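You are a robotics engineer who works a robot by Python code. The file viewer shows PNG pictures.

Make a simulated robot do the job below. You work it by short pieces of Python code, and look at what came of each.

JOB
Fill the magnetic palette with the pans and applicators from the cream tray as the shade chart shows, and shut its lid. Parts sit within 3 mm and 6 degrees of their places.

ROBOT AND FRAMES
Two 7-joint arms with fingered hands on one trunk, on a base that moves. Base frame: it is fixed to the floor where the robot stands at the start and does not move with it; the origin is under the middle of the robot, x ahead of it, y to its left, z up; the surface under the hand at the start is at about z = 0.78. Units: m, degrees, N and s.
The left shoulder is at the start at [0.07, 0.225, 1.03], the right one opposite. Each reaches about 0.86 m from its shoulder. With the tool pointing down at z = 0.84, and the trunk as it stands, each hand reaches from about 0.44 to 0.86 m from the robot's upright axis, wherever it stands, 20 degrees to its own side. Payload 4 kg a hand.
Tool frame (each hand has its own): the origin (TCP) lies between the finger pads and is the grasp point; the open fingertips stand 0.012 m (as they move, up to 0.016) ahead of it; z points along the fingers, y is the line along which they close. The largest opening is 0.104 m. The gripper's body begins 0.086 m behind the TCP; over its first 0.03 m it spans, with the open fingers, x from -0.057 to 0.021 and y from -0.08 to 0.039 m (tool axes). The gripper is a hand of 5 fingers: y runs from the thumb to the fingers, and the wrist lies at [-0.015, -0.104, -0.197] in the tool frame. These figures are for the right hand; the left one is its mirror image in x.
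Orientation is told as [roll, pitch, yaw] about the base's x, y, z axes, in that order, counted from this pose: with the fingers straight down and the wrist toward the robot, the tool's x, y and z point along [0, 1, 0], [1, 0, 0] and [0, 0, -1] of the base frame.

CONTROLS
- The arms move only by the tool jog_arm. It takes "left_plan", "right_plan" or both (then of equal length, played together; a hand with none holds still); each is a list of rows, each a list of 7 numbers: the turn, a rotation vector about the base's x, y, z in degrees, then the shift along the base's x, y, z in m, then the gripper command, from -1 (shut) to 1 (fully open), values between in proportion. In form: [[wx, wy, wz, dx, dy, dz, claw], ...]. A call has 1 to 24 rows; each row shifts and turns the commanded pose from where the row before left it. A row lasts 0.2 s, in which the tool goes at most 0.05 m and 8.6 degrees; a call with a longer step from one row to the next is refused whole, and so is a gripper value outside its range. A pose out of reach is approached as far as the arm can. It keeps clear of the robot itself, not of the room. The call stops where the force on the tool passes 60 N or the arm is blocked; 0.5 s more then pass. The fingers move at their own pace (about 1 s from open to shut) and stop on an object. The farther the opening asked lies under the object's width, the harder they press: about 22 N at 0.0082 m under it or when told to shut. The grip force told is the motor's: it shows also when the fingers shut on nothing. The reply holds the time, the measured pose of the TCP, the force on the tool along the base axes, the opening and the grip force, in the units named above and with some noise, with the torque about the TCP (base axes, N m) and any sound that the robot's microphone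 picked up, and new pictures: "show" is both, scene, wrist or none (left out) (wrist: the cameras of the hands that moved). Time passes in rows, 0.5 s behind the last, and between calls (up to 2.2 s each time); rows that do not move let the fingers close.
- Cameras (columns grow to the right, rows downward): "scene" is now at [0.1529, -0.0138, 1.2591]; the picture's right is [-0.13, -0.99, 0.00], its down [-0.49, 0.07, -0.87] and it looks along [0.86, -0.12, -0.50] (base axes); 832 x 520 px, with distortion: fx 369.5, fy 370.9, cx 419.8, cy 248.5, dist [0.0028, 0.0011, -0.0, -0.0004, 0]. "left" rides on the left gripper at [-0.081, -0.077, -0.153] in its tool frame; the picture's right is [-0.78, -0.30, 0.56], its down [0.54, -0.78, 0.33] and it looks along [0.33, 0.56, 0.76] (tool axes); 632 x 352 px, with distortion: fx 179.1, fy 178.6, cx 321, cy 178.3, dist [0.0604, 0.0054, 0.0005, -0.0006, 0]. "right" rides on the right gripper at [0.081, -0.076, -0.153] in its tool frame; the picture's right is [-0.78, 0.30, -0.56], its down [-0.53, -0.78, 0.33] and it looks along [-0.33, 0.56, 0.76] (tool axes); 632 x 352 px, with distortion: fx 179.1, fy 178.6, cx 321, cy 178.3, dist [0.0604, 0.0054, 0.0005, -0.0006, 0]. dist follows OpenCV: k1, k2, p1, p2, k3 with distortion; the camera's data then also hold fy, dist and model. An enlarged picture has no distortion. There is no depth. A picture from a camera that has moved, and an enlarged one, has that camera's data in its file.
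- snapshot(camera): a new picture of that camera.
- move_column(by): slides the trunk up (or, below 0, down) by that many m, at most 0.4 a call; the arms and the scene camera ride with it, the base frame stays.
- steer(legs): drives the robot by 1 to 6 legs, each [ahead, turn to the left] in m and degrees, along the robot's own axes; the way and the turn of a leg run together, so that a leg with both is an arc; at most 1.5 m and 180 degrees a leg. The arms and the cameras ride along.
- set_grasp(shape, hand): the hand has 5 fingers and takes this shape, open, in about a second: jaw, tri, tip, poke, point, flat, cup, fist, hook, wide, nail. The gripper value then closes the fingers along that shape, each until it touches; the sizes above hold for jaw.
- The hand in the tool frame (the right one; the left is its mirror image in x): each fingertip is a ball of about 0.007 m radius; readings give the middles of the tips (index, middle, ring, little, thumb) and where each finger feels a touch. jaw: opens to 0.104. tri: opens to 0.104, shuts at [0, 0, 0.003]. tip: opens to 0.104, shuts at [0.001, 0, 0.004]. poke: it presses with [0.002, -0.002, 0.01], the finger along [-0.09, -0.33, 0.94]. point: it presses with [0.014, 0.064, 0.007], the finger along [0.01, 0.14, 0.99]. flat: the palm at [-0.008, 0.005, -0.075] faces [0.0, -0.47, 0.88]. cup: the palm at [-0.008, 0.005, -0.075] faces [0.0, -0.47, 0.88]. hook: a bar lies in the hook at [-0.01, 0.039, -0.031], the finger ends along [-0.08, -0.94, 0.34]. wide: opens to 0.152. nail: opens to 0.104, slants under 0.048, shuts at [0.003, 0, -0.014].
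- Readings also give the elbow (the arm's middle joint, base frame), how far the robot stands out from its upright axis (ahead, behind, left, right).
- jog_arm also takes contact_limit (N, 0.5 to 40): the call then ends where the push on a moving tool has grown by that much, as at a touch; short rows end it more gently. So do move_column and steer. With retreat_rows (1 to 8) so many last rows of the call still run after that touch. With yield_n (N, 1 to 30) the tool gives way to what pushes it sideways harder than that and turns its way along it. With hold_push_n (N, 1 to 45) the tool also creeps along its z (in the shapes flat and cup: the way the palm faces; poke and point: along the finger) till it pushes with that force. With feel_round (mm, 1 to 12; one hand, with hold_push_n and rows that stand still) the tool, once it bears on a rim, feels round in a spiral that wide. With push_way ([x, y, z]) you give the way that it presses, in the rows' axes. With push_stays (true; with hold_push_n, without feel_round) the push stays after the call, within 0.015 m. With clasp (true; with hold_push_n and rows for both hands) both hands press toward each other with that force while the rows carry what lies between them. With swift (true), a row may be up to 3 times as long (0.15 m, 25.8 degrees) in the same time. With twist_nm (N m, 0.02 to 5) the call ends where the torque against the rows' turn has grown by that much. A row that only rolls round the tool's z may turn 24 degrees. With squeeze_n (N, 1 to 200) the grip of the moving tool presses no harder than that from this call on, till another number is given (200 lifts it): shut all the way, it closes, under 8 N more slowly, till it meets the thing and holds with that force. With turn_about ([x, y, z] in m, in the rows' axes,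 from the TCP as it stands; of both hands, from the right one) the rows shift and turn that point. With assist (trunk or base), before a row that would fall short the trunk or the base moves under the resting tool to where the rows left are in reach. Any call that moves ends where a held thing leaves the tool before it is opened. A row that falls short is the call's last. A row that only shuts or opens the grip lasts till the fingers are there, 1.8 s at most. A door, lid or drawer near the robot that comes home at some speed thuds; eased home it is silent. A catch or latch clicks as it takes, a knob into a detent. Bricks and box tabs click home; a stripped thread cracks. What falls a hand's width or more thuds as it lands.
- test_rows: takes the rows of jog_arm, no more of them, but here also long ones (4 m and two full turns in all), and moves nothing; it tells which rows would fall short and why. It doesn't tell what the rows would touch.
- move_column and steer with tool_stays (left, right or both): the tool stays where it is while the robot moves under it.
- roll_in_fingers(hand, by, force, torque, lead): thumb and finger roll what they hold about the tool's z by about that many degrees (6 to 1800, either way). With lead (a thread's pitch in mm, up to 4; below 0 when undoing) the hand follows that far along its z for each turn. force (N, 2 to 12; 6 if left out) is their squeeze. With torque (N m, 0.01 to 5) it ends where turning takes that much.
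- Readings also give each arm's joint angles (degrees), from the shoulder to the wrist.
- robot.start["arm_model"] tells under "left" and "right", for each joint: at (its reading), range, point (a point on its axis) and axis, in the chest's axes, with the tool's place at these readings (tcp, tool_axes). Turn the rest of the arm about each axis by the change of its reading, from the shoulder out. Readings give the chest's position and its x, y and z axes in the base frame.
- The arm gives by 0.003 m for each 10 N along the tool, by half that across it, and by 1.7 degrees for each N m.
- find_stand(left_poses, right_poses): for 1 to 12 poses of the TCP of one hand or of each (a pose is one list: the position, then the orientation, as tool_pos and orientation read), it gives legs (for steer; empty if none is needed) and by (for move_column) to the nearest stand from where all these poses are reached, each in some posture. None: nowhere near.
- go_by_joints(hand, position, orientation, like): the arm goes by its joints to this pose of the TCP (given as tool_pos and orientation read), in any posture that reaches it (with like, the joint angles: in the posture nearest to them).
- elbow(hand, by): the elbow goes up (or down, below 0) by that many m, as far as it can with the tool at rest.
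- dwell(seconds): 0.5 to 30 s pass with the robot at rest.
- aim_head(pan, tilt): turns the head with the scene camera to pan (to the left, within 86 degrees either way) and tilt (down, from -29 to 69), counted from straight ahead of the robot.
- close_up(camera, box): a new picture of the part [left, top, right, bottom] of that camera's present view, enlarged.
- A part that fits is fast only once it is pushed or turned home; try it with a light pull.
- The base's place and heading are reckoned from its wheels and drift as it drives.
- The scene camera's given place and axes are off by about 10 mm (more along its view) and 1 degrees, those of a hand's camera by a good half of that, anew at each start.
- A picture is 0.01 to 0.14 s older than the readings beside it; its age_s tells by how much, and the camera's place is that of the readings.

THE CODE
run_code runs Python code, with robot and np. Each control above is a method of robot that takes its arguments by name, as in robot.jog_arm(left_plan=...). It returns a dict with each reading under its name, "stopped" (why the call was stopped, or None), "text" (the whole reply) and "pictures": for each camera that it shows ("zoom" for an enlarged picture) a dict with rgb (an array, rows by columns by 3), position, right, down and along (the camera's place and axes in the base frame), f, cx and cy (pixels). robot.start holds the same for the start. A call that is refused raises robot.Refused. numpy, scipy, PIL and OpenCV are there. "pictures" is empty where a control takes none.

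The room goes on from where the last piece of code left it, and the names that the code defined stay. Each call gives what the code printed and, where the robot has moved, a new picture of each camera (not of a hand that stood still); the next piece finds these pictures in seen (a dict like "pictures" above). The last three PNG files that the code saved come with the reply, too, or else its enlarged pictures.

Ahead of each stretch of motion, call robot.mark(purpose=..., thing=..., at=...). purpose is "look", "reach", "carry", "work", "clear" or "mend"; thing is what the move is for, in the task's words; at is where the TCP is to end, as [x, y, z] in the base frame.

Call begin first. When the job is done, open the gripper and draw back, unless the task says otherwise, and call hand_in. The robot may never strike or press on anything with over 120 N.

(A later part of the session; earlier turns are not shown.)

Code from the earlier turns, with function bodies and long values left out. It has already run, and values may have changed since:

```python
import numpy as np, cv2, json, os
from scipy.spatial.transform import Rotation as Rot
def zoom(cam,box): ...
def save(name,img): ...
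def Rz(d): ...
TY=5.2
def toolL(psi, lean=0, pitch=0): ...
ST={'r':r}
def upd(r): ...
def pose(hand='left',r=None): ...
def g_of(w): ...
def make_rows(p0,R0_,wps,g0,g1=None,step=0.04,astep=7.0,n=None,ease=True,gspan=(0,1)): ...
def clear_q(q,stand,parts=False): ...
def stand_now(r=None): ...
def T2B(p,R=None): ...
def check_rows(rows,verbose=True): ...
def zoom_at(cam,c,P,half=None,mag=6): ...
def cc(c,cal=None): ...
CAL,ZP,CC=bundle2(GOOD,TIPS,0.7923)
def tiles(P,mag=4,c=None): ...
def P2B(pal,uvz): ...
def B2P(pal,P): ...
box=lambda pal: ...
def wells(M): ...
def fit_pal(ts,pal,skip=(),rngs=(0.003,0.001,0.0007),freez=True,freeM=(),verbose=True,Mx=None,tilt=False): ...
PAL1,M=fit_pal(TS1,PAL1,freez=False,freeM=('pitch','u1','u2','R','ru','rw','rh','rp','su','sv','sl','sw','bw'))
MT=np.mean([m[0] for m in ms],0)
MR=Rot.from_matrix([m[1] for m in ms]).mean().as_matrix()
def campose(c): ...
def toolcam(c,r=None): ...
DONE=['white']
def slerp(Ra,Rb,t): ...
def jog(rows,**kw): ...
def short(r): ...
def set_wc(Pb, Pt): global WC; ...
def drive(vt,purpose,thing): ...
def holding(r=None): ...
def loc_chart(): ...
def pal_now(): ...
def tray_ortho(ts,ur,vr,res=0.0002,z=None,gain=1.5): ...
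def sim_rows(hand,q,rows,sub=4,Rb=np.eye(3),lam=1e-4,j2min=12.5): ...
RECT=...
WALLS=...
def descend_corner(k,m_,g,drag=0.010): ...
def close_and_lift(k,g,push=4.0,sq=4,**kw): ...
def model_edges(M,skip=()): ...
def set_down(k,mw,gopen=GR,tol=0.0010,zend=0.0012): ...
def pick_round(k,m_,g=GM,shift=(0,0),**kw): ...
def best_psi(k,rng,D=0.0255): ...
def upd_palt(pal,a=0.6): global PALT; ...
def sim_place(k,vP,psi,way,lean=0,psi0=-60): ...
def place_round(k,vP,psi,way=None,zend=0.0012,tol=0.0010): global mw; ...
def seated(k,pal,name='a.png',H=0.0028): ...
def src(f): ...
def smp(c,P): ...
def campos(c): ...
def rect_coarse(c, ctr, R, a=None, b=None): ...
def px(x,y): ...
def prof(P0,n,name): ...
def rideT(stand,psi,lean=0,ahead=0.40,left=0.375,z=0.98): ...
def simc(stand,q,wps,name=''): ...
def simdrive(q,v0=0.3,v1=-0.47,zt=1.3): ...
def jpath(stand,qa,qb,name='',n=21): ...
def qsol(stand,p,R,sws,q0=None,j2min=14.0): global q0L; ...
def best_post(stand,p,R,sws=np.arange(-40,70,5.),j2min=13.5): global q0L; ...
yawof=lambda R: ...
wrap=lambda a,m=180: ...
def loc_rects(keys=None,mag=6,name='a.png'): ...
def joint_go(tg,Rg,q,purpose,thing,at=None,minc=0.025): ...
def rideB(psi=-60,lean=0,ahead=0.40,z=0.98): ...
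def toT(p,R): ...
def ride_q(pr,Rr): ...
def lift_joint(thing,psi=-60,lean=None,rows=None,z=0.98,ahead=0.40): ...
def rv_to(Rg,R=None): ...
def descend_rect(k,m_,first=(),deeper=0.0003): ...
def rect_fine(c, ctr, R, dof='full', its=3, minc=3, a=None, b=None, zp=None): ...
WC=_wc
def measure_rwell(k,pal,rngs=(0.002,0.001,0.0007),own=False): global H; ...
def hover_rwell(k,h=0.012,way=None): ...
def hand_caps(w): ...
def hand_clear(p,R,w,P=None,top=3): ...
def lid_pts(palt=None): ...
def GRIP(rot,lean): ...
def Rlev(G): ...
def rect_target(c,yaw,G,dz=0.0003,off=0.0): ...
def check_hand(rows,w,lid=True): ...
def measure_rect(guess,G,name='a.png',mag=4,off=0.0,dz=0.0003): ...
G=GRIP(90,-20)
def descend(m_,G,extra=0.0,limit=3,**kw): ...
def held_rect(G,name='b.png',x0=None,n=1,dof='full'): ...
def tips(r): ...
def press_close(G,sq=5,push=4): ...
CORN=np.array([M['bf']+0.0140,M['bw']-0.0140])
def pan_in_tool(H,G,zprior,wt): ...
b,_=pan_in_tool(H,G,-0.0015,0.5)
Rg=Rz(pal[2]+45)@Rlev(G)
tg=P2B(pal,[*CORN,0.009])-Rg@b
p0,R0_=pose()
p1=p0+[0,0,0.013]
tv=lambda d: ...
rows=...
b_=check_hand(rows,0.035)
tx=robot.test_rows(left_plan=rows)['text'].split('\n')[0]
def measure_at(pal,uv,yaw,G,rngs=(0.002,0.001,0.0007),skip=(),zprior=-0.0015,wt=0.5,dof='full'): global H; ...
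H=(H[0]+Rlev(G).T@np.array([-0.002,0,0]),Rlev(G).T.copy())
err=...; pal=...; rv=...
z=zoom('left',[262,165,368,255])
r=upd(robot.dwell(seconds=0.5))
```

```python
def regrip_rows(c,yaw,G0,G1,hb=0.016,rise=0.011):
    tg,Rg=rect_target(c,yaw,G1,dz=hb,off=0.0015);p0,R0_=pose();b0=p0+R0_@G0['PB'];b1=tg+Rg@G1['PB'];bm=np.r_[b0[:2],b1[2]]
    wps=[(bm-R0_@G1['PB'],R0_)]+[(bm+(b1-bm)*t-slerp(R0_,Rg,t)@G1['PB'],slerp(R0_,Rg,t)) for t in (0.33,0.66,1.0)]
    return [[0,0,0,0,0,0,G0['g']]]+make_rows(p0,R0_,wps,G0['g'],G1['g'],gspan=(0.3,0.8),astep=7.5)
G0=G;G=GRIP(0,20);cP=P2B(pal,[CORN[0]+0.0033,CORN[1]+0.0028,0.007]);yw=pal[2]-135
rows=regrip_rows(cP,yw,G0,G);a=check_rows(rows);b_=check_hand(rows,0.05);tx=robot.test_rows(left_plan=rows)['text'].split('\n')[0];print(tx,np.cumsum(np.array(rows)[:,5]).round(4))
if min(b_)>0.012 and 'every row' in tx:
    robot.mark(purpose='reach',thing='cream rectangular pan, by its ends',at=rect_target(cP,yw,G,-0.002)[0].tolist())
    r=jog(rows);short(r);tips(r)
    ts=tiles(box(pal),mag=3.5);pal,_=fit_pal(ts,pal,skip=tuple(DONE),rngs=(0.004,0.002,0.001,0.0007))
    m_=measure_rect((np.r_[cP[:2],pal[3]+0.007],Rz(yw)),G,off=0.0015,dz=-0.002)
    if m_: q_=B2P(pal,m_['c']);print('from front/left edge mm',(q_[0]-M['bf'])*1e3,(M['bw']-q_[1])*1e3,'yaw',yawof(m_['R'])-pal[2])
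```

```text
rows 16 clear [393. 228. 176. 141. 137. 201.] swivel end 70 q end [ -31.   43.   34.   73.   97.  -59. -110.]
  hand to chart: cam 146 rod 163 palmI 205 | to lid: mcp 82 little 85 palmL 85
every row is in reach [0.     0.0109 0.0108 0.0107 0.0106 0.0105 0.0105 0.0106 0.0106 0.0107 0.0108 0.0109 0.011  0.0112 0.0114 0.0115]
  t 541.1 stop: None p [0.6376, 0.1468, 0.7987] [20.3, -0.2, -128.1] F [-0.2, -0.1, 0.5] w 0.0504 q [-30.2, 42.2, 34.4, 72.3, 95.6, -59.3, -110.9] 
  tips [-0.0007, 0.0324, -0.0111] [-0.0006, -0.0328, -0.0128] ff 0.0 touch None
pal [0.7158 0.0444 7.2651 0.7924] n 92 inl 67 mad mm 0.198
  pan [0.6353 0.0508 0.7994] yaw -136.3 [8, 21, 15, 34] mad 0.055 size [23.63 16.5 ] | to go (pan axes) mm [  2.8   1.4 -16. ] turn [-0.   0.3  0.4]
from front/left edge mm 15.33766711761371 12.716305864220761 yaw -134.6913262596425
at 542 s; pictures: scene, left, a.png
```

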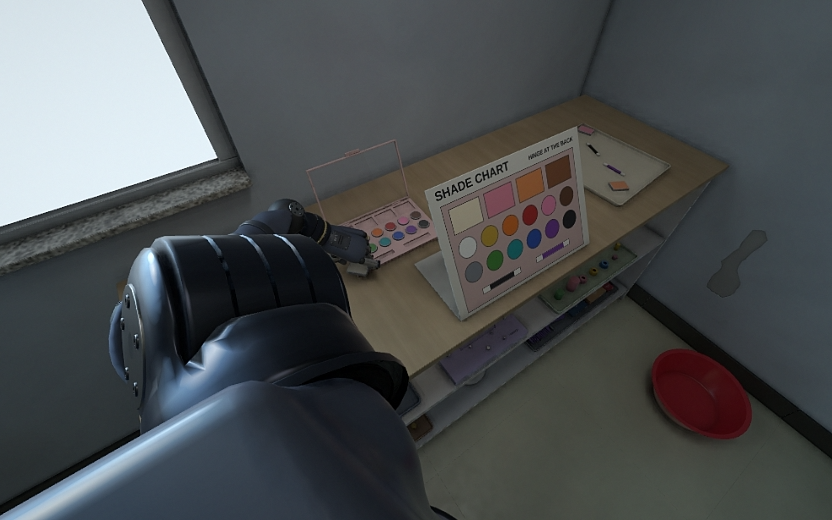

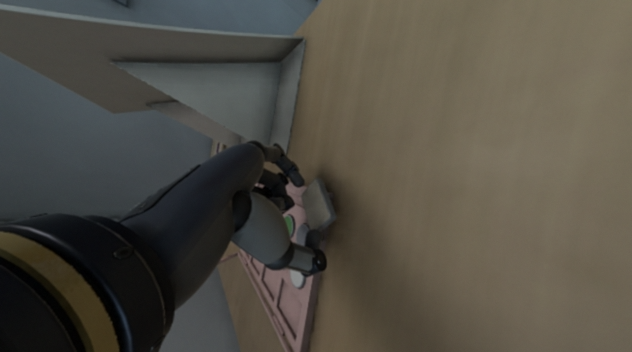

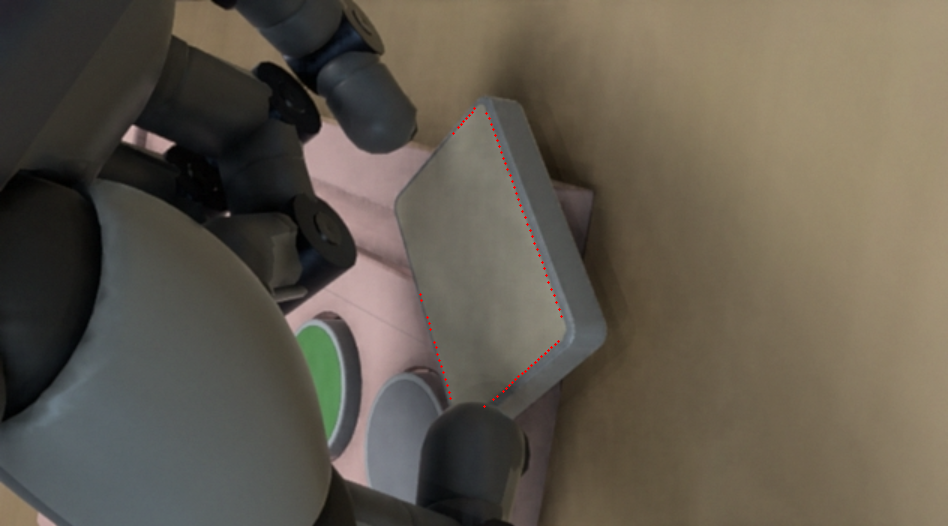

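```python
m_['d']=m_['d']+[0,0,0.0006]
m2=descend(m_,G,limit=2,off=0.0015,dz=-0.0014)
if m2 and np.linalg.norm(m2['d'][:2])<0.0022 and abs(m2['d'][2])<0.0013:
    r=jog([[0,0,0,0,0,0,-1]],squeeze_n=4);short(r);tips(r)
    H=held_rect(G,x0=(G['PB']+Rlev(G).T@np.array([0,0.0015,0.0014]),Rlev(G).T.copy()))
```

```text
t 546.1 stop: None p [0.6364, 0.1437, 0.7841] [19.7, -0.4, -127.5] F [-0.4, -0.1, -0.3] w 0.0504 q [-27.7, 41.7, 32.5, 69.3, 95.2, -58.8, -112.1] 
  touch None tips [-0.0007, 0.0324, -0.0111] [-0.0006, -0.0328, -0.0128]
  pan [0.6353 0.0497 0.7994] yaw -136.3 [0, 30, 7, 34] mad 0.057 size [23.25 16.39] | to go (pan axes) mm [-0.4 -1.2  1.1] turn [-0.2 -0.2 -0. ]
  t 548.1 stop: None p [0.637, 0.1423, 0.7838] [19.9, -0.3, -127.5] F [0.4, -0.5, -0.8] w 0.0501 q [-27.7, 41.7, 32.5, 69.4, 95.2, -58.7, -112.0] 
  tips [-0.0001, 0.0311, -0.012] [-0.0012, -0.0313, -0.0133] ff 4.3 touch [[0.0009, 0.0261, -0.0099], None, None, None, [-0.0011, -0.0249, -0.0122]]
  held rect: top centre rel. ball line (pan axes) mm [1.12 1.43 1.5 ] turn [0.4 0.  0.2] [19, 30, 10, 34] mad 0.034
at 549 s; pictures: scene, left, a.png, b.png
```

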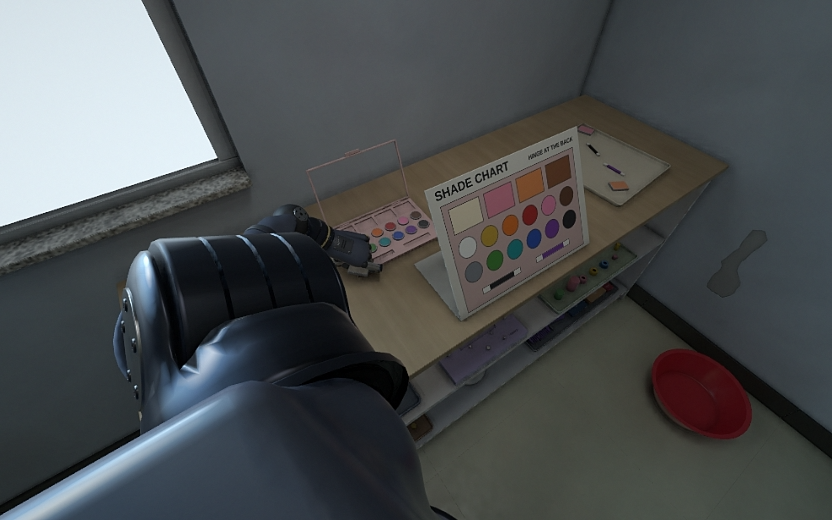

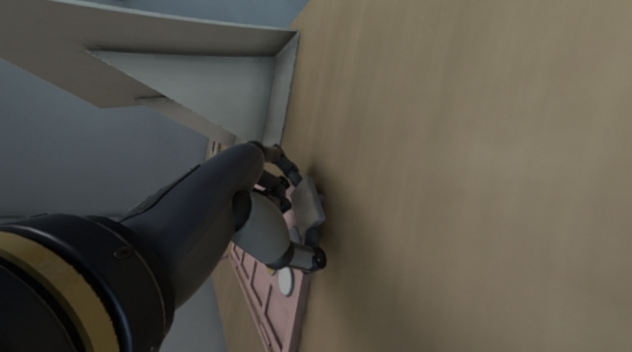

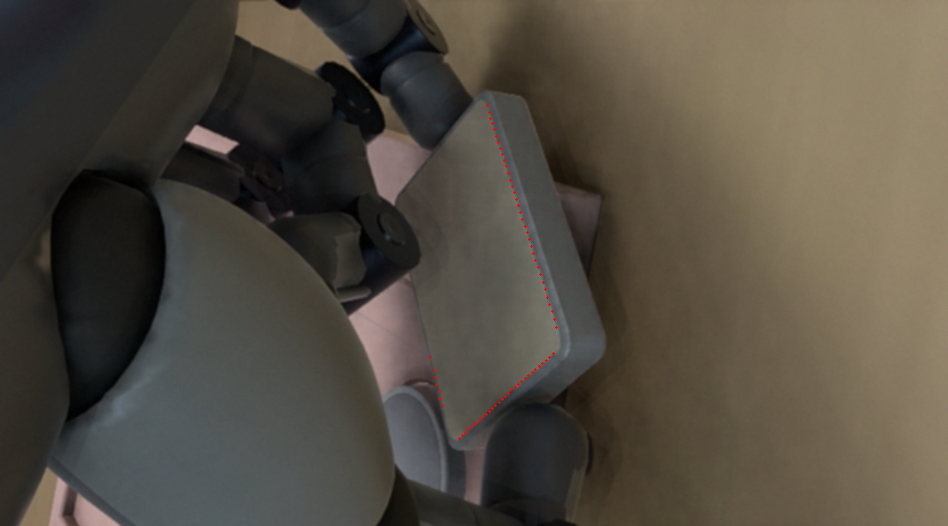

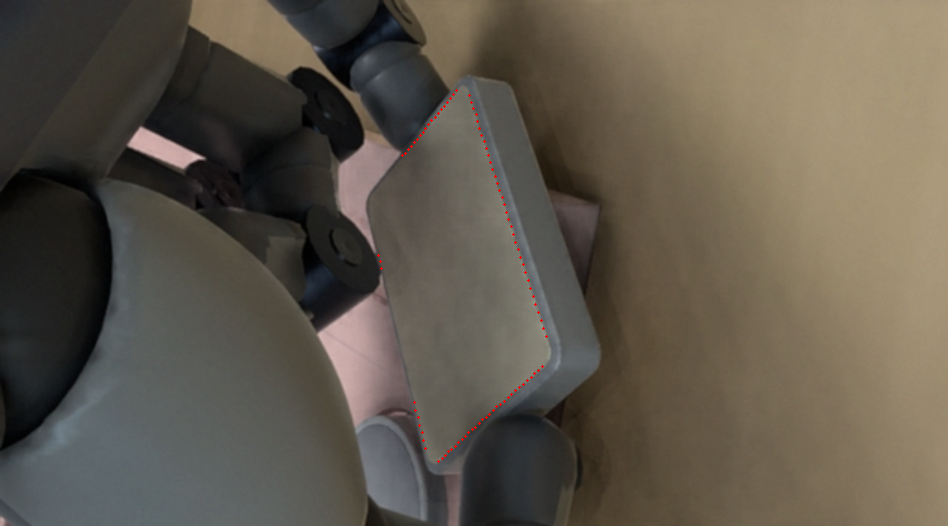

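```python
def to_rwell(k,pal,h=0.012,lift=0.016):
    b,Rp_=pan_in_tool(H,G,0,0);Rg=Rz(pal[2]-90)@Rlev(G);tg=P2B(pal,[*(wells(M)[k]-[0.0015,0]),h])-Rg@b;p0,R0_=pose();p1=p0+[0,0,lift]
    mid=p1+(tg-p1)*0.6;mid[2]=p1[2]+0.002;mid=mid+Rz(pal[2])@np.array([-0.008,0,0])
    rows=[[0,0,0,0,0,lift*0.45,-1],[0,0,0,0,0,lift*0.55,-1]]+make_rows(p1,R0_,[(mid,slerp(R0_,Rg,0.8)),(tg,Rg)],-1,step=0.03)
    a=check_rows(rows);b_=check_hand(rows,0.048);tx=robot.test_rows(left_plan=rows)['text'].split('\n')[0];print(tx)
    if a<0.02 or b_[1]<0.004 or 'every row' not in tx: return None
    robot.mark(purpose='carry',thing=k[:-1]+' rectangular pan to its well',at=(tg-[0,0,h]).tolist())
    r=jog(rows);short(r);tips(r);return r
k='creamR';r=to_rwell(k,pal)
if r and holding(): pal,err,rv=measure_at(pal,wells(M)[k],-90,G,rngs=(0.004,0.002,0.001,0.0007),skip=(k,),wt=0)
```

```text
rows 11 clear [352. 220. 174. 202. 136. 213.] swivel end 63 q end [-19.  46.  31.  60.  76. -37. -68.]
  hand to chart: palmL 156 mcp 158 palmI 160 | to lid: little 9 ring 18 th0 22
every row is in reach
  t 553.7 stop: None p [0.7621, 0.1416, 0.7963] [20.0, -0.5, -83.0] F [0.1, -0.1, -1.0] w 0.05 q [-19.5, 45.8, 30.8, 59.9, 76.4, -36.8, -68.1] 
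  tips [-0.0001, 0.0311, -0.012] [0.0002, -0.0308, -0.0144] ff 3.8 touch [[-0.0012, 0.0253, -0.0124], None, None, None, [0.0003, -0.0247, -0.0142]]
pal [0.7165 0.0438 7.2456 0.7927] n 193 inl 176 mad mm 0.093
  held rect: top centre rel. ball line (pan axes) mm [-0.4  -0.27  3.09] turn [2.4 1.2 1.2] [18, 29, 0, 34] mad 0.037
  pan->place mm [  3.68  -3.89 -14.37] turn (palette axes) [-1.1  2.6 -1. ]
at 555 s; pictures: scene, left, b.png
```

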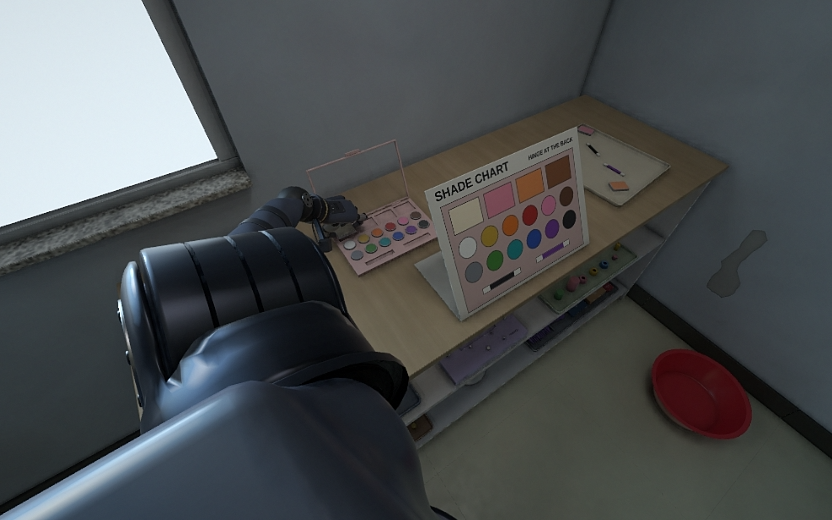

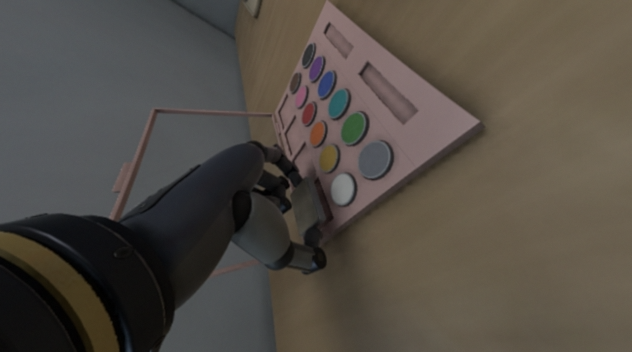

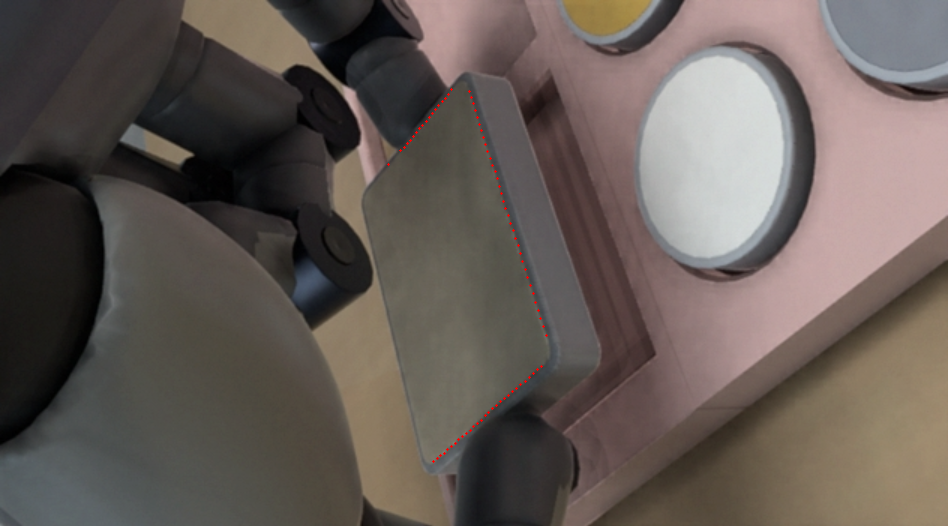

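```python
def at_depth(H,G,z):
    b,_=pan_in_tool(H,G,z,1.0);return b+0.007*H[1][:,2],Rlev(G).T@Rz(yawof(Rlev(G)@H[1]))
def step_to(pal,err,rv,zend,limit=1.5):
    d=Rz(pal[2])@err;dz=min(0,d[2]+zend);w=np.array([0,0,rv[2]])
    rows=[[*(w*.8),d[0]*.8,d[1]*.8,dz*.3,-1],[*(w*.2),d[0]*.2,d[1]*.2,dz*.4,-1],[0,0,0,0,0,dz*.3,-1]] if dz<-0.003 else [[*w,d[0],d[1],dz,-1]]
    r=jog(rows,contact_limit=limit);short(r);tips(r);return r
ZD=0.0022;H=at_depth(H,G,ZD)
pal,err,rv=measure_at(pal,wells(M)[k],-90,G,rngs=(0.001,0.0007),skip=(k,),wt=0,dof='flat')
if err is not None and np.linalg.norm(err[:2])<0.007:
    r=step_to(pal,err,rv,0.0062)
    pal,err,rv=measure_at(pal,wells(M)[k],-90,G,skip=(k,),wt=0,dof='flat')
    z=zoom('scene',[315,195,395,255]);save('a.png',cv2.convertScaleAbs(z['rgb'],alpha=1.7))
```

```text
pal [0.7164 0.0439 7.2258 0.7927] n 188 inl 169 mad mm 0.098
  held rect: top centre rel. ball line (pan axes) mm [ 0.44 -0.03  2.2 ] turn [ 0.  -0.  -0.2] [0, 30, 0, 34] mad 0.044
  pan->place mm [  4.03  -2.93 -13.3 ] turn (palette axes) [0.1 0.2 0.3]
  t 561.0 stop: None p [0.7679, 0.1385, 0.7896] [20.1, -0.5, -82.5] F [1.0, 0.0, -0.2] w 0.0499 q [-16.9, 45.8, 29.7, 56.8, 76.8, -36.4, -70.0] 
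  tips [-0.0001, 0.0311, -0.012] [-0.0002, -0.0303, -0.0134] ff 3.7 touch [[-0.0011, 0.0253, -0.0122], None, None, None, [-0.0009, -0.0262, -0.0129]]
pal [0.7164 0.0429 7.2457 0.7926] n 178 inl 161 mad mm 0.109
  held rect: top centre rel. ball line (pan axes) mm [ 0.42 -0.03  2.2 ] turn [ 0.  -0.  -0.4] [2, 30, 0, 34] mad 0.059
  pan->place mm [-0.47  0.06 -6.2 ] turn (palette axes) [0.1 0.  0. ]
at 563 s; pictures: scene, left, b.png, a.png
```

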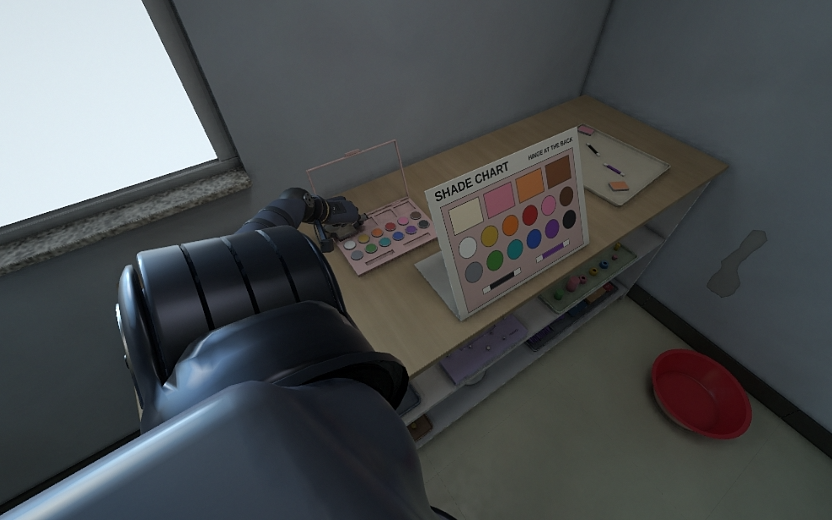

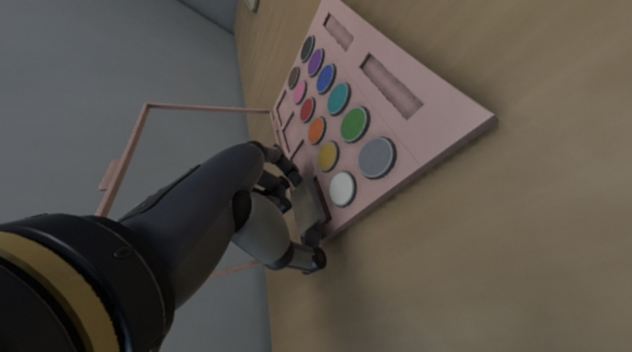

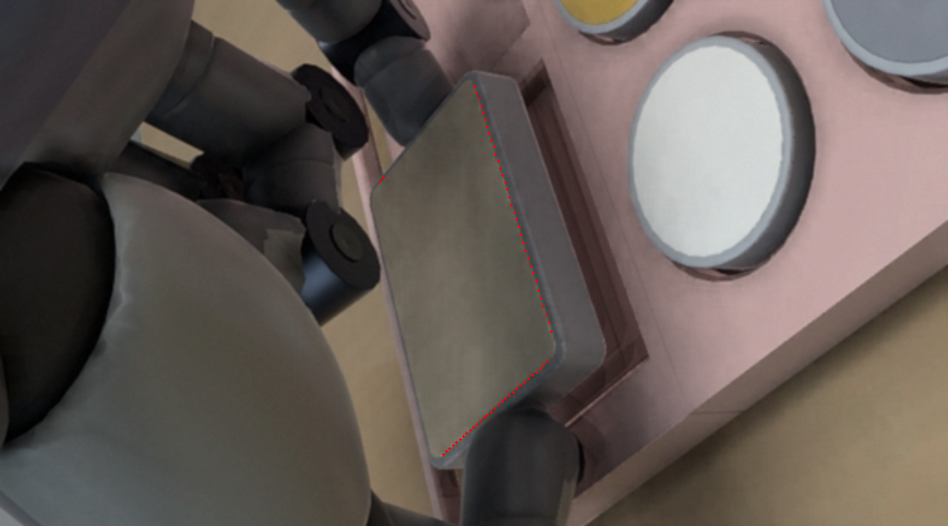

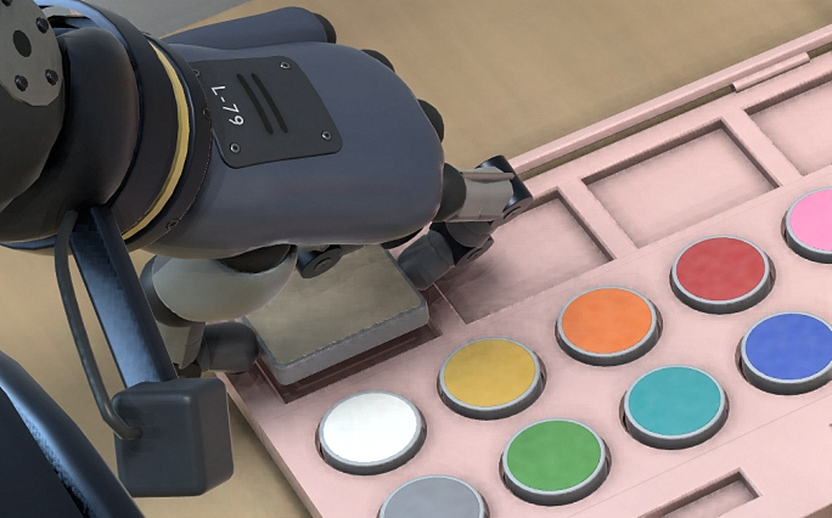

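```python
def seated_rect(k,pal,name='a.png'):
    ts=tiles(box(pal),mag=3.5);pal,_=fit_pal(ts,pal,skip=tuple(DONE)+(k,),rngs=(0.002,0.001,0.0007),verbose=False)
    c=robot.snapshot(camera='left')['pictures']['left'];w=P2B(pal,[*wells(M)[k],0.0027]);zm=zoom_at('left',cc(c),w,mag=4.5);z=cc(zm)
    save(name,cv2.resize(cv2.convertScaleAbs(zm['rgb'],alpha=1.5),None,fx=1.5,fy=1.5))
    e=rect_fine(z,w,Rz(pal[2]-90),'flat')
    if e is None: print('  seated? no fit');return pal,False
    off=B2P(pal,e['c'])[:2]-wells(M)[k];dy=wrap(yawof(e['R'])-pal[2]+90);f=rect_fine(z,e['c'],e['R'],'full')
    print('  seated: offset mm',(off*1e3).round(2),'yaw %.1f'%dy,e['sides'],'mad %.3f'%e['mad'],'| full: height %.1f'%((f['c'][2]-pal[3])*1e3),'tilt',np.degrees(f['R'][:2,2]).round(1))
    return pal,bool(np.linalg.norm(off)<0.0016 and abs(dy)<2)
def release_rect(k,pal,err,w=0.0538,dz=-0.0006):
    d=Rz(pal[2])@err;g=g_of(w)
    robot.mark(purpose='clear',thing=k[:-1]+' rectangular pan in its well',at=pose()[0].tolist())
    r=jog([[0,0,0,d[0],d[1],dz,-1],[0,0,0,0,0,0,-1],[0,0,0,0,0,0,g]]);short(r);tips(r);return seated_rect(k,pal)
pal,ok=release_rect(k,pal,err*0.8);print(ok)
z=zoom('scene',[315,195,395,255]);save('b.png',cv2.convertScaleAbs(z['rgb'],alpha=1.7))
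```

```text
t 564.7 stop: None p [0.7658, 0.1394, 0.7908] [20.1, -0.7, -82.6] F [0.0, 0.3, 2.2] w 0.053 q [-17.0, 45.8, 29.8, 57.0, 76.8, -36.4, -69.9] 
  tips [-0.0012, 0.0321, -0.0101] [0.0005, -0.0329, -0.0125] ff 0.1 touch [[-0.0035, 0.0299, -0.002], None, None, None, None]
  seated: offset mm [ 0.29 -1.64] yaw -0.1 [27, 22, 6, 34] mad 0.073 | full: height 3.1 tilt [-0.3 -0.1]
False
at 566 s; pictures: scene, left, a.png, b.png
```

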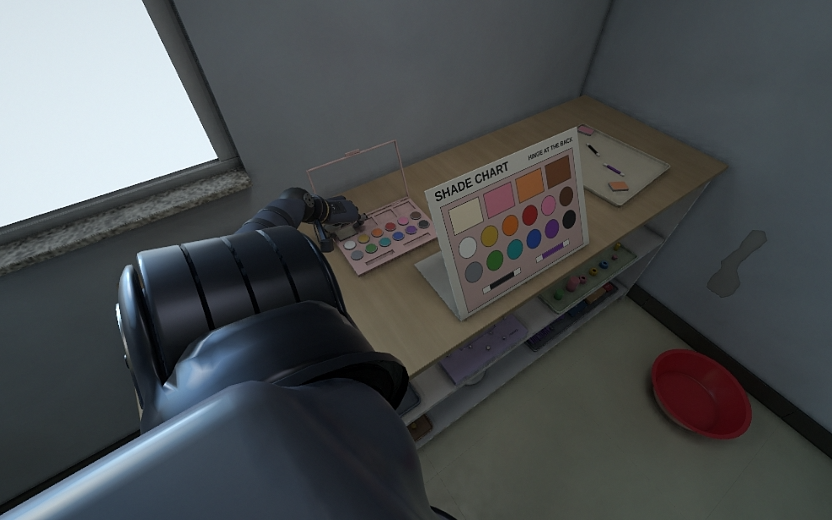

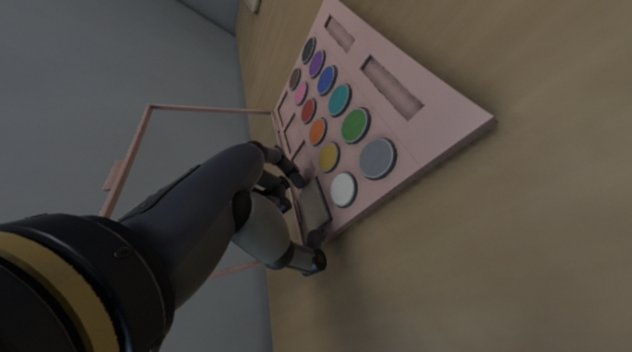

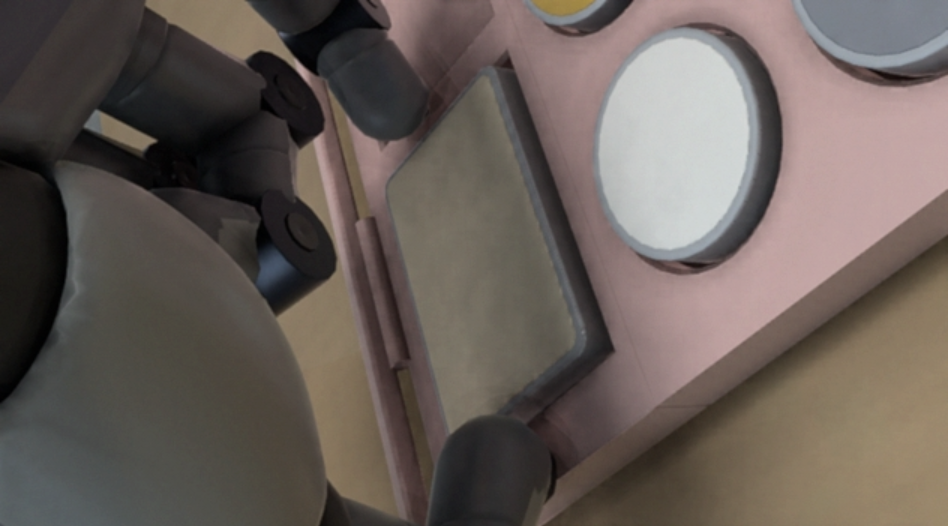

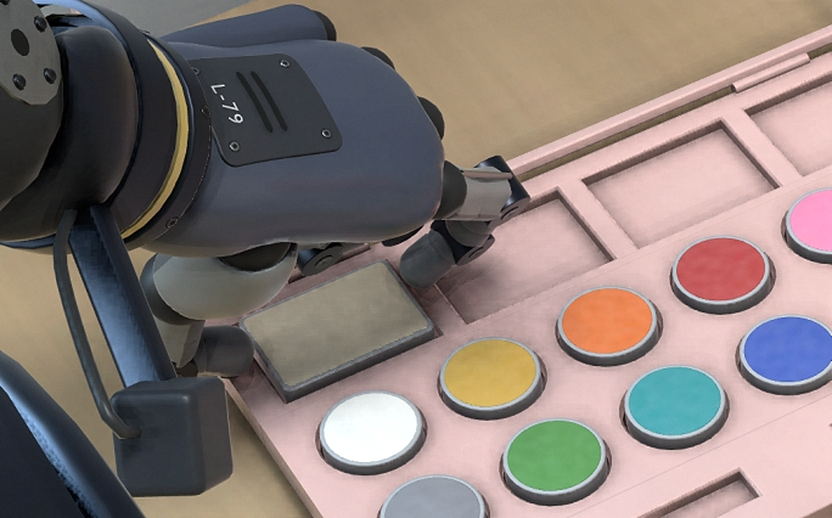

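```python
DONE.append('creamR');upd_palt(pal,a=0.8)
def isect(w1,w2): return np.linalg.solve(np.array([w1[1],w2[1]]),np.array([w1[0]@w1[1],w2[0]@w2[1]]))
TC=isect(WALLS[1],WALLS[2]);print('corner',TC)
CP=np.r_[TC+0.016*np.array([np.cos(np.radians(49.5)),np.sin(np.radians(49.5))]),0.8005]
GS=GRIP(90,0);GL=GRIP(0,20)
st=stand_now();p0T,R0T=toT(*pose());pr,Rr=rideT(st,-60,0)
q1=simc(st,ST['r']['left_joint angles'],[(p0T+[-0.003,0,0.02],R0T),(np.array([0.66,0.04,0.885]),slerp(R0T,Rr,0.3)),(np.array([0.515,0.045,0.96]),slerp(R0T,Rr,0.8)),(pr,Rr)],'leave');print('drive clear',simdrive(q1))
for v in (-0.47,-0.42):
  s2=[0.028,v,-90,1.3];pr,Rr=rideT(s2,-60,0);print('stand',v)
  for k,yw in (('orangeR',60.4),('brownR',99.1),('pinkR',17.5)):
    tg,Rg=rect_target(np.r_[RECT[k][:2],ZP],yw,GS)
    q2=simc(s2,q1,[(tg+(pr-tg)*np.array([0.15,0.15,0])+[0,0,0.066],slerp(Rr,Rg,0.9)),(tg+[0,0,0.016],Rg),(tg,Rg)],k+' pick')
    for ys in (139.5,-40.5):
        tc,Rc=rect_target(CP,ys,GS);q3=simc(s2,q2,[(tg+[0,0,0.022],Rg),(tc+[0,0,0.013],Rc),(tc,Rc)],'   corner %d'%(ys-90))
        tl,Rl=rect_target(CP,-40.5,GL);q4=simc(s2,q3,[(tc+[0,0,0.016],Rc),(tl+[0,0,0.016],Rl),(tl,Rl)],'      regrip')
        q5=simc(s2,q4,[(tl+[0,0,0.02],Rl),(pr,toolL(-60,20))],'      ride');print('         drive clear %.0f'%(simdrive(q5)*1e3))
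```

```text
palette in map [ 0.6994 -0.065  -1.7007  0.7924] was [ 0.6968 -0.0689 -1.2817  0.7924]
corner [ 0.441  -0.9673]
leave                  [328. 183.  84. 151.  38.  96.] sw 34 err 0 n13 [ -9.  29.  13. 134.  13. -95.  35.]
drive clear 0.02490387021102034
stand -0.47
orangeR pick           [ 30.  30. 161. 191. 228. 214.] sw 40 err 0 n8 [-33.  12.  16. 114. -14. -62.  61.]
   corner 49           [ 85.  81. 164. 196. 226. 214.] sw 13 err 0 n14 [  31.   12.   -0.   51.  -19. -109.  129.]
      regrip           [ 99.  99. 401. 433. 384. 426.] sw 47 err 0 n15 [ 14.  32. -26.  82.  -7. -86.  64.]
      ride             [ 39.  39. 344. 386. 392. 345.] sw 55 err 0 n7 [   5.   48.  -17.  131.    7. -109.   51.]
         drive clear -10
   corner -130         [  5.  -3. 151. 181. 227. 213.] sw 82 err 0 n17 [ 14.  56. -33.  70. 100. -41. -64.]
      regrip           [ 41.  41. 321. 308. 446. 405.] sw 49 err 0 n15 [ 15.  33. -27.  82.  -6. -86.  65.]
      ride             [ 42.  42. 344. 386. 392. 345.] sw 56 err 0 n7 [   6.   49.  -19.  131.    8. -109.   52.]
         drive clear -9
brownR pick            [ 27.  27. 175. 205. 232. 236.] sw 32 err 0 n12 [-17.  15.  37.  95. -14. -74.  70.]
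   corner 49           [ 73.  39. 175. 205. 244. 244.] sw 13 err 0 n12 [  31.   12.   -0.   51.  -19. -109.  129.]
      regrip           [ 99.  99. 401. 433. 384. 426.] sw 47 err 0 n15 [ 14.  32. -26.  82.  -7. -86.  64.]
      ride             [ 39.  39. 344. 386. 392. 345.] sw 55 err 0 n7 [   5.   48.  -17.  131.    7. -109.   51.]
         drive clear -10
   corner -130         [ -6. -10. 148. 178. 246. 239.] sw 73 err 0 n22 [ 10.  51. -22.  70.  91. -47. -63.]
      regrip           [ 25.  25. 321. 308. 446. 405.] sw 37 err 0 n15 [ 11.  25. -16.  82. -14. -84.  57.]
      ride             [ 39.  39. 344. 386. 392. 345.] sw 43 err 0 n7 [   2.   38.   -9.  131.   -1. -110.   39.]
         drive clear 5
pinkR pick             [ -2.  -2. 257. 287. 363. 333.] sw 40 err 0 n11 [ 17.  44.  19.  33.  64. -41. -48.]
   corner 49           [ 44.  44. 312. 342. 384. 421.] sw 13 err 0 n20 [  31.   12.   -0.   51.  -19. -109.  129.]
      regrip           [ 99.  99. 401. 433. 384. 426.] sw 47 err 0 n15 [ 14.  32. -26.  82.  -7. -86.  64.]
      ride             [ 39.  39. 344. 386. 392. 345.] sw 55 err 0 n7 [   5.   48.  -17.  131.    7. -109.   51.]
         drive clear -10
   corner -130         [ 35.  35. 311. 305. 460. 404.] sw 45 err 0 n11 [  7.  36.   4.  70.  71. -63. -66.]
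      regrip           [ 37.  37. 321. 308. 446. 405.] sw 16 err 0 n15 [  9.  12.   1.  82. -28. -79.  44.]
      ride             [ 80.  80. 344. 386. 392. 345.] sw 21 err 0 n7 [   0.   19.    2.  131.  -16. -107.   18.]
         drive clear 47
stand -0.42
orangeR pick           [ 32.  32. 161. 191. 228. 214.] sw 31 err 0 n7 [-24.  13.  15. 109. -15. -65.  58.]
   corner 49           [ 84.  74. 164. 196. 226. 214.] sw 19 err 0 n14 [ 49.  12. -10.  22. -11. -97. 134.]
      regrip           [108. 108. 401. 433. 384. 426.] sw 50 err 0 n15 [ 25.  30. -33.  70.  -4. -82.  65.]
      ride             [ 15.  15. 299. 349. 343. 297.] sw 61 err 0 n8 [   8.   53.  -22.  131.   11. -108.   57.]
         drive clear 2
   corner -130         [-10. -14. 151. 181. 227. 213.] sw 65 err 0 n17 [ 22.  46. -26.  58.  90. -50. -66.]
      regrip           [ 28.  28. 321. 308. 446. 405.] sw 40 err 0 n15 [ 22.  26. -24.  70. -10. -82.  59.]
      ride             [  2.   2. 299. 349. 343. 297.] sw 49 err 0 n8 [   3.   44.  -14.  131.    4. -110.   46.]
         drive clear -5
brownR pick            [ 27.  26. 173. 203. 222. 224.] sw 28 err 0 n12 [-10.  18.  33.  89. -16. -76.  73.]
   corner 49           [ 58.  26. 175. 205. 244. 244.] sw 19 err 0 n12 [ 49.  12. -10.  22. -11. -97. 134.]
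      regrip           [108. 108. 401. 433. 384. 426.] sw 49 err 0 n15 [ 25.  30. -33.  70.  -4. -82.  65.]
      ride             [ 15.  15. 299. 349. 343. 297.] sw 61 err 0 n8 [   8.   53.  -22.  131.   11. -108.   57.]
         drive clear 2
   corner -130         [-12. -13. 148. 178. 246. 239.] sw 61 err 0 n22 [ 21.  43. -21.  58.  86. -53. -67.]
      regrip           [ 25.  25. 321. 308. 446. 405.] sw 34 err 0 n15 [ 21.  23. -18.  70. -15. -81.  56.]
      ride             [  9.   9. 299. 349. 343. 297.] sw 42 err 0 n8 [   2.   38.   -9.  131.   -1. -110.   39.]
         drive clear 5
pinkR pick             [ -7.  -8. 230. 260. 317. 296.] sw 26 err 6 n12 [ 38.  44.  14.   9.  62. -36. -60.]
   corner 49           [ 58.  58. 318. 348. 384. 429.] sw 19 err 0 n20 [ 49.  12. -10.  22. -11. -97. 134.]
      regrip           [108. 108. 401. 433. 384. 426.] sw 49 err 0 n15 [ 25.  30. -33.  70.  -4. -82.  65.]
      ride             [ 15.  15. 299. 349. 343. 297.] sw 61 err 0 n8 [   8.   53.  -22.  131.   11. -108.   57.]
         drive clear 2
   corner -130         [ 52.  52. 316. 307. 463. 407.] sw 36 err 0 n11 [ 18.  32.   2.  58.  66. -64. -70.]
      regrip           [ 48.  48. 321. 308. 446. 405.] sw 16 err 0 n15 [ 19.  12.  -2.  70. -28. -77.  45.]
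      ride             [ 61.  61. 299. 349. 343. 297.] sw 21 err 0 n8 [   0.   19.    1.  131.  -15. -107.   18.]
         drive clear 47
at 566 s; pictures: none, as the robot has not moved
```

```python
def leave_rwell(thing,g1,psi=-55,ahead=0.42,way=None,go=True):
    p0,R0_=pose();pr,Rr=rideB(psi,0,ahead=ahead);g0=g_of(ST['r']['left_width']+0.0006);tv=lambda d:Rz(TY-WC[2])@np.array(d)
    wps=[(p0+tv([-0.003,0,0.02]),R0_)]+[(T2B(P),slerp(R0_,Rr,t)) for P,t in (way or [([0.66,0.04,0.885],0.3),([0.515,0.045,0.96],0.8)])]+[(pr,Rr)]
    rows=make_rows(p0,R0_,wps,g0,g1,gspan=(0.25,0.6));a=check_rows(rows);b=check_hand(rows,0.05)
    q=sim_rows('left',ST['r']['left_joint angles'],rows,Rb=Rz(ST['r']['robot x, y, heading'][2]),sub=2)[-1];print('  drive clear %.0f'%(simdrive(q)*1e3))
    if not go: return
    assert a>0.015 and b[1]>0.002
    robot.mark(purpose='clear',thing=thing,at=pr.tolist());r=jog(rows);short(r);return r
for psi,ah in ((-60,0.40),(-55,0.42),(-50,0.44),(-60,0.44)): leave_rwell('',GS['g'],psi,ah,go=False)
```

```text
rows 13 clear [330. 186.  83. 154.  36.  96.] swivel end 34 q end [-10.  29.  13. 134.  13. -95.  35.]
  hand to chart: idx2 40 idx1 42 idx0 45 | to lid: little 12 ring 21 th0 26
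  drive clear 23
rows 13 clear [303. 184.  78. 150.  31.  89.] swivel end 30 q end [ -4.  27.  10. 131.   8. -99.  38.]
  hand to chart: idx2 36 idx1 38 idx0 40 | to lid: little 12 ring 21 th0 26
  drive clear 30
rows 14 clear [280. 183.  75. 146.  30.  84.] swivel end 26 q end [   1.   24.    7.  127.    2. -101.   39.]
  hand to chart: idx2 31 idx1 33 idx0 33 | to lid: little 12 ring 20 th0 26
  drive clear 38
rows 14 clear [290. 184.  71. 153.  28.  83.] swivel end 33 q end [ -2.  30.   8. 128.  12. -95.  36.]
  hand to chart: idx2 33 idx1 35 idx0 37 | to lid: little 12 ring 20 th0 26
  drive clear 21
at 566 s; pictures: none, as the robot has not moved
```

```python
leave_rwell('cream rectangular pan in its well',GS['g'],-55,0.42)
print(clear_q(ST['r']['left_joint angles'],stand_now())[:2],loc_chart())
drive(-0.472,'reach','pink rectangular pan in the cream tray')
fo=loc_rects(keys=['brownR','orangeR'])
if len(fo)==2: set_wc([fo[k][0] for k in fo],[RECT[k][:2] for k in fo])
z=zoom('scene',[365,195,425,240]);save('b.png',cv2.convertScaleAbs(z['rgb'],alpha=1.7))
ts=tiles(T2B([[0.42,-0.99,0.79],[0.42,-0.9,0.79],[0.5,-0.9,0.79],[0.5,-0.99,0.79]]),mag=6);save('c.png',tray_ortho(ts,(0.41,0.51),(-1.0,-0.9),res=0.00015,z=0.7935,gain=1.4))
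```

```text
rows 13 clear [303. 184.  78. 150.  31.  89.] swivel end 30 q end [ -4.  27.  10. 131.   8. -99.  38.]
  hand to chart: idx2 36 idx1 38 idx0 40 | to lid: little 12 ring 21 th0 26
  drive clear 30
  t 568.9 stop: None p [0.427, -0.0118, 0.9783] [-0.2, 0.4, -46.3] F [-0.2, -0.3, 0.5] w 0.0379 q [-4.2, 26.9, 10.3, 131.0, 8.4, -98.2, 36.9] 
  stand [  0.0235   0.3406 -89.56  ] change [-0.0023 -0.0032  0.1004] res mm [0. 0.]
(np.float64(0.04853508556089682), np.float64(30.0530477724969)) [ 0.4084 -0.0042  0.1223  0.5231  0.4221]
drive from [  0.024   0.341 -89.56 ] leg 0.813 0.0 clear 30
  t 573.5 None stand [  0.032  -0.474 -89.56    1.3  ] w 0.0379 
   brownR [263. 291.] (array([ 0.6353, -0.7087]), np.float64(-0.0), 90)
   orangeR [327. 301.] (array([ 0.4705, -0.7479]), np.float64(0.2), 90)
  stand [  0.0384  -0.4728 -90.0281] change [ 0.0062  0.0011 -0.4681] res mm [0.5 0.5]
at 574 s; pictures: scene, right, left, a.png, b.png, c.png
```

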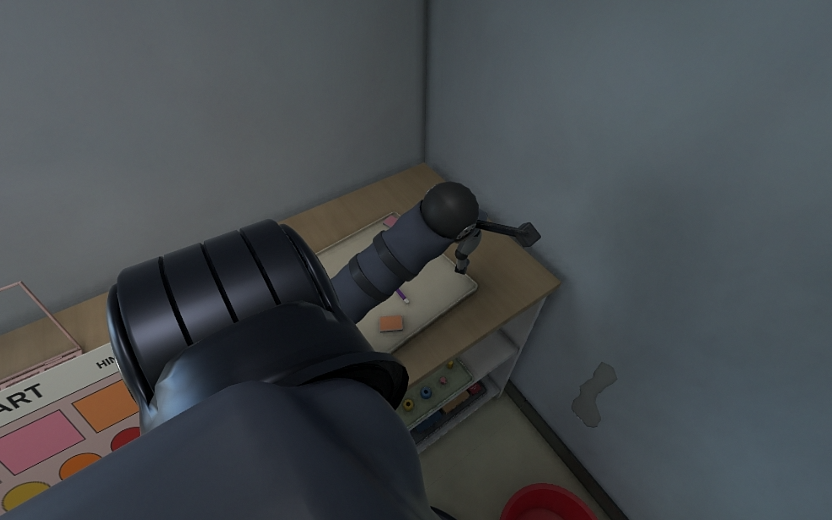

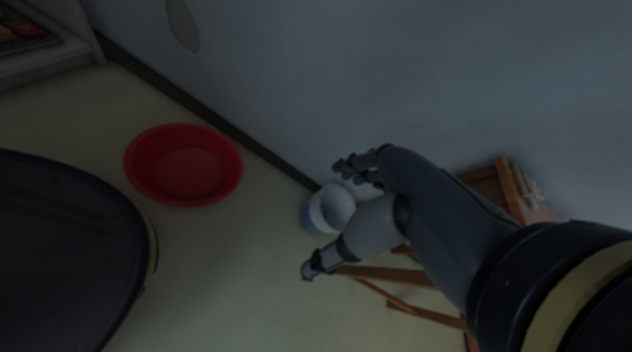

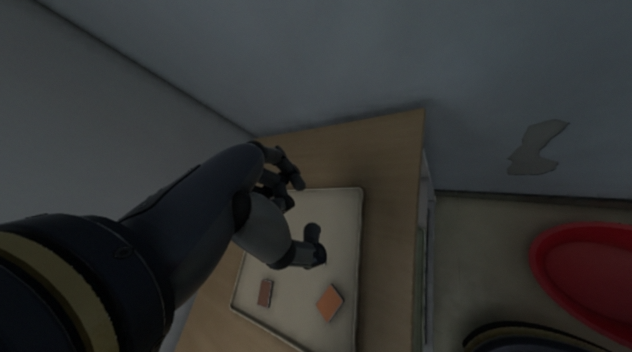

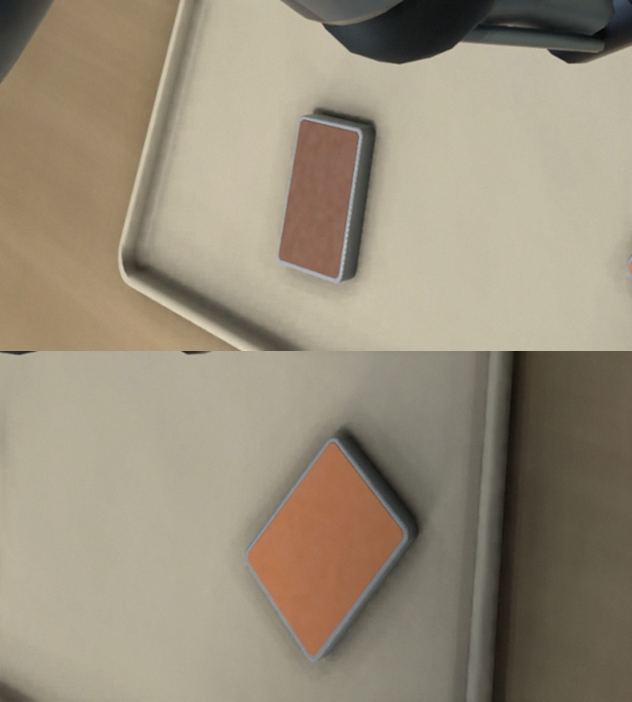

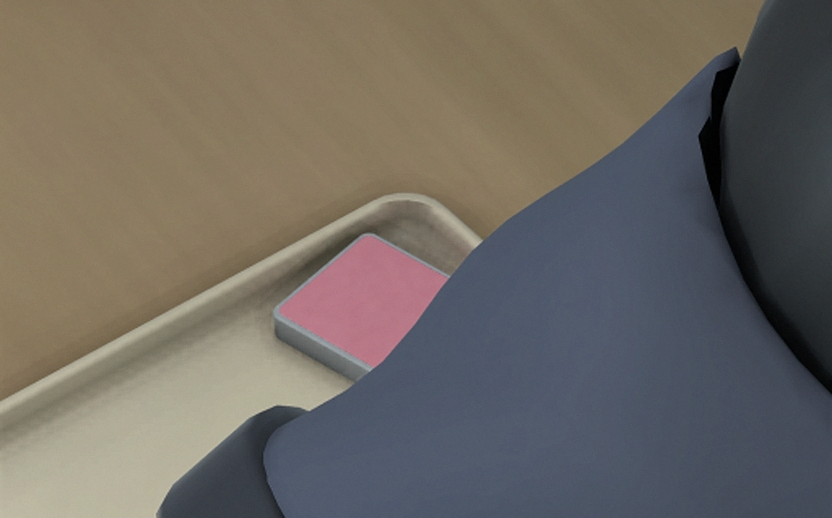

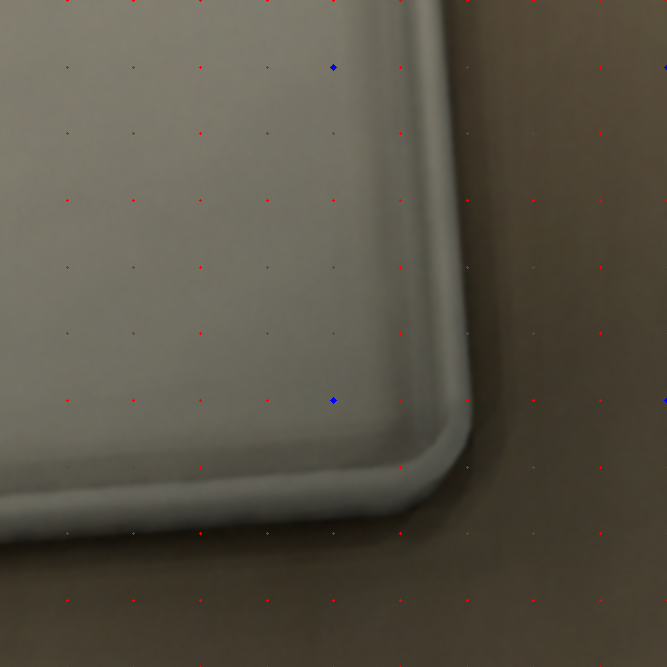

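```python
IB=np.array([-0.0012,0.0262,-0.0135])
P,R=T2B([*RECT['pinkR'][:2],ZP],Rz(RECT['pinkR'][2]));yw=yawof(R)
Rh=toolL(yw-90,12,9);ib=P+R@np.array([0.003,-0.0232,0]);ib[2]=0.785+0.036;th=ib-Rh@IB
qh=qsol(stand_now(),*toT(th,Rh),np.arange(0,30,3.),q0=[25,35,40,35,40,-50,-60]);print(qh)
r=joint_go(th,Rh,qh,'reach','pink rectangular pan in the corner of the cream tray',at=th-[0,0,0.03])
m_=measure_rect((P,R),GS)
ts=tiles(T2B([[0.69,-0.97,0.79],[0.69,-0.88,0.79],[0.78,-0.88,0.79],[0.78,-0.97,0.79]]),mag=5);save('c.png',tray_ortho(ts,(0.68,0.785),(-0.97,-0.87),res=0.00012,z=0.7925,gain=1.5))
```

```text
[ 23.5709  28.7071  47.7943  52.6021   8.6399 -59.9835 -41.7669]
joint path   [ 34.  34. 318. 348. 379. 365.] sw -0 dev 63 zmin 0.812 [ 24.  29.  48.  53.   9. -60. -42.]
  t 576.3 stop: None p [0.8768, -0.7821, 0.811] [12.2, 8.9, -61.4] F [0.5, 0.1, 0.7] w 0.0379 q [23.3, 29.7, 46.0, 51.6, 10.0, -59.5, -40.8] 
   clear now (np.float64(0.13215967246567717), np.float64(2.0376348777862874))
  pan [ 0.7301 -0.9206  0.792 ] yaw 17.4 [30, 16, 20, 34] mad 0.093 size [23.38 16.38] | to go (pan axes) mm [ -4.8  -9.  -33.6] turn [-15.1   5.9  -1.3]
at 576 s; pictures: scene, left, a.png, c.png
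```

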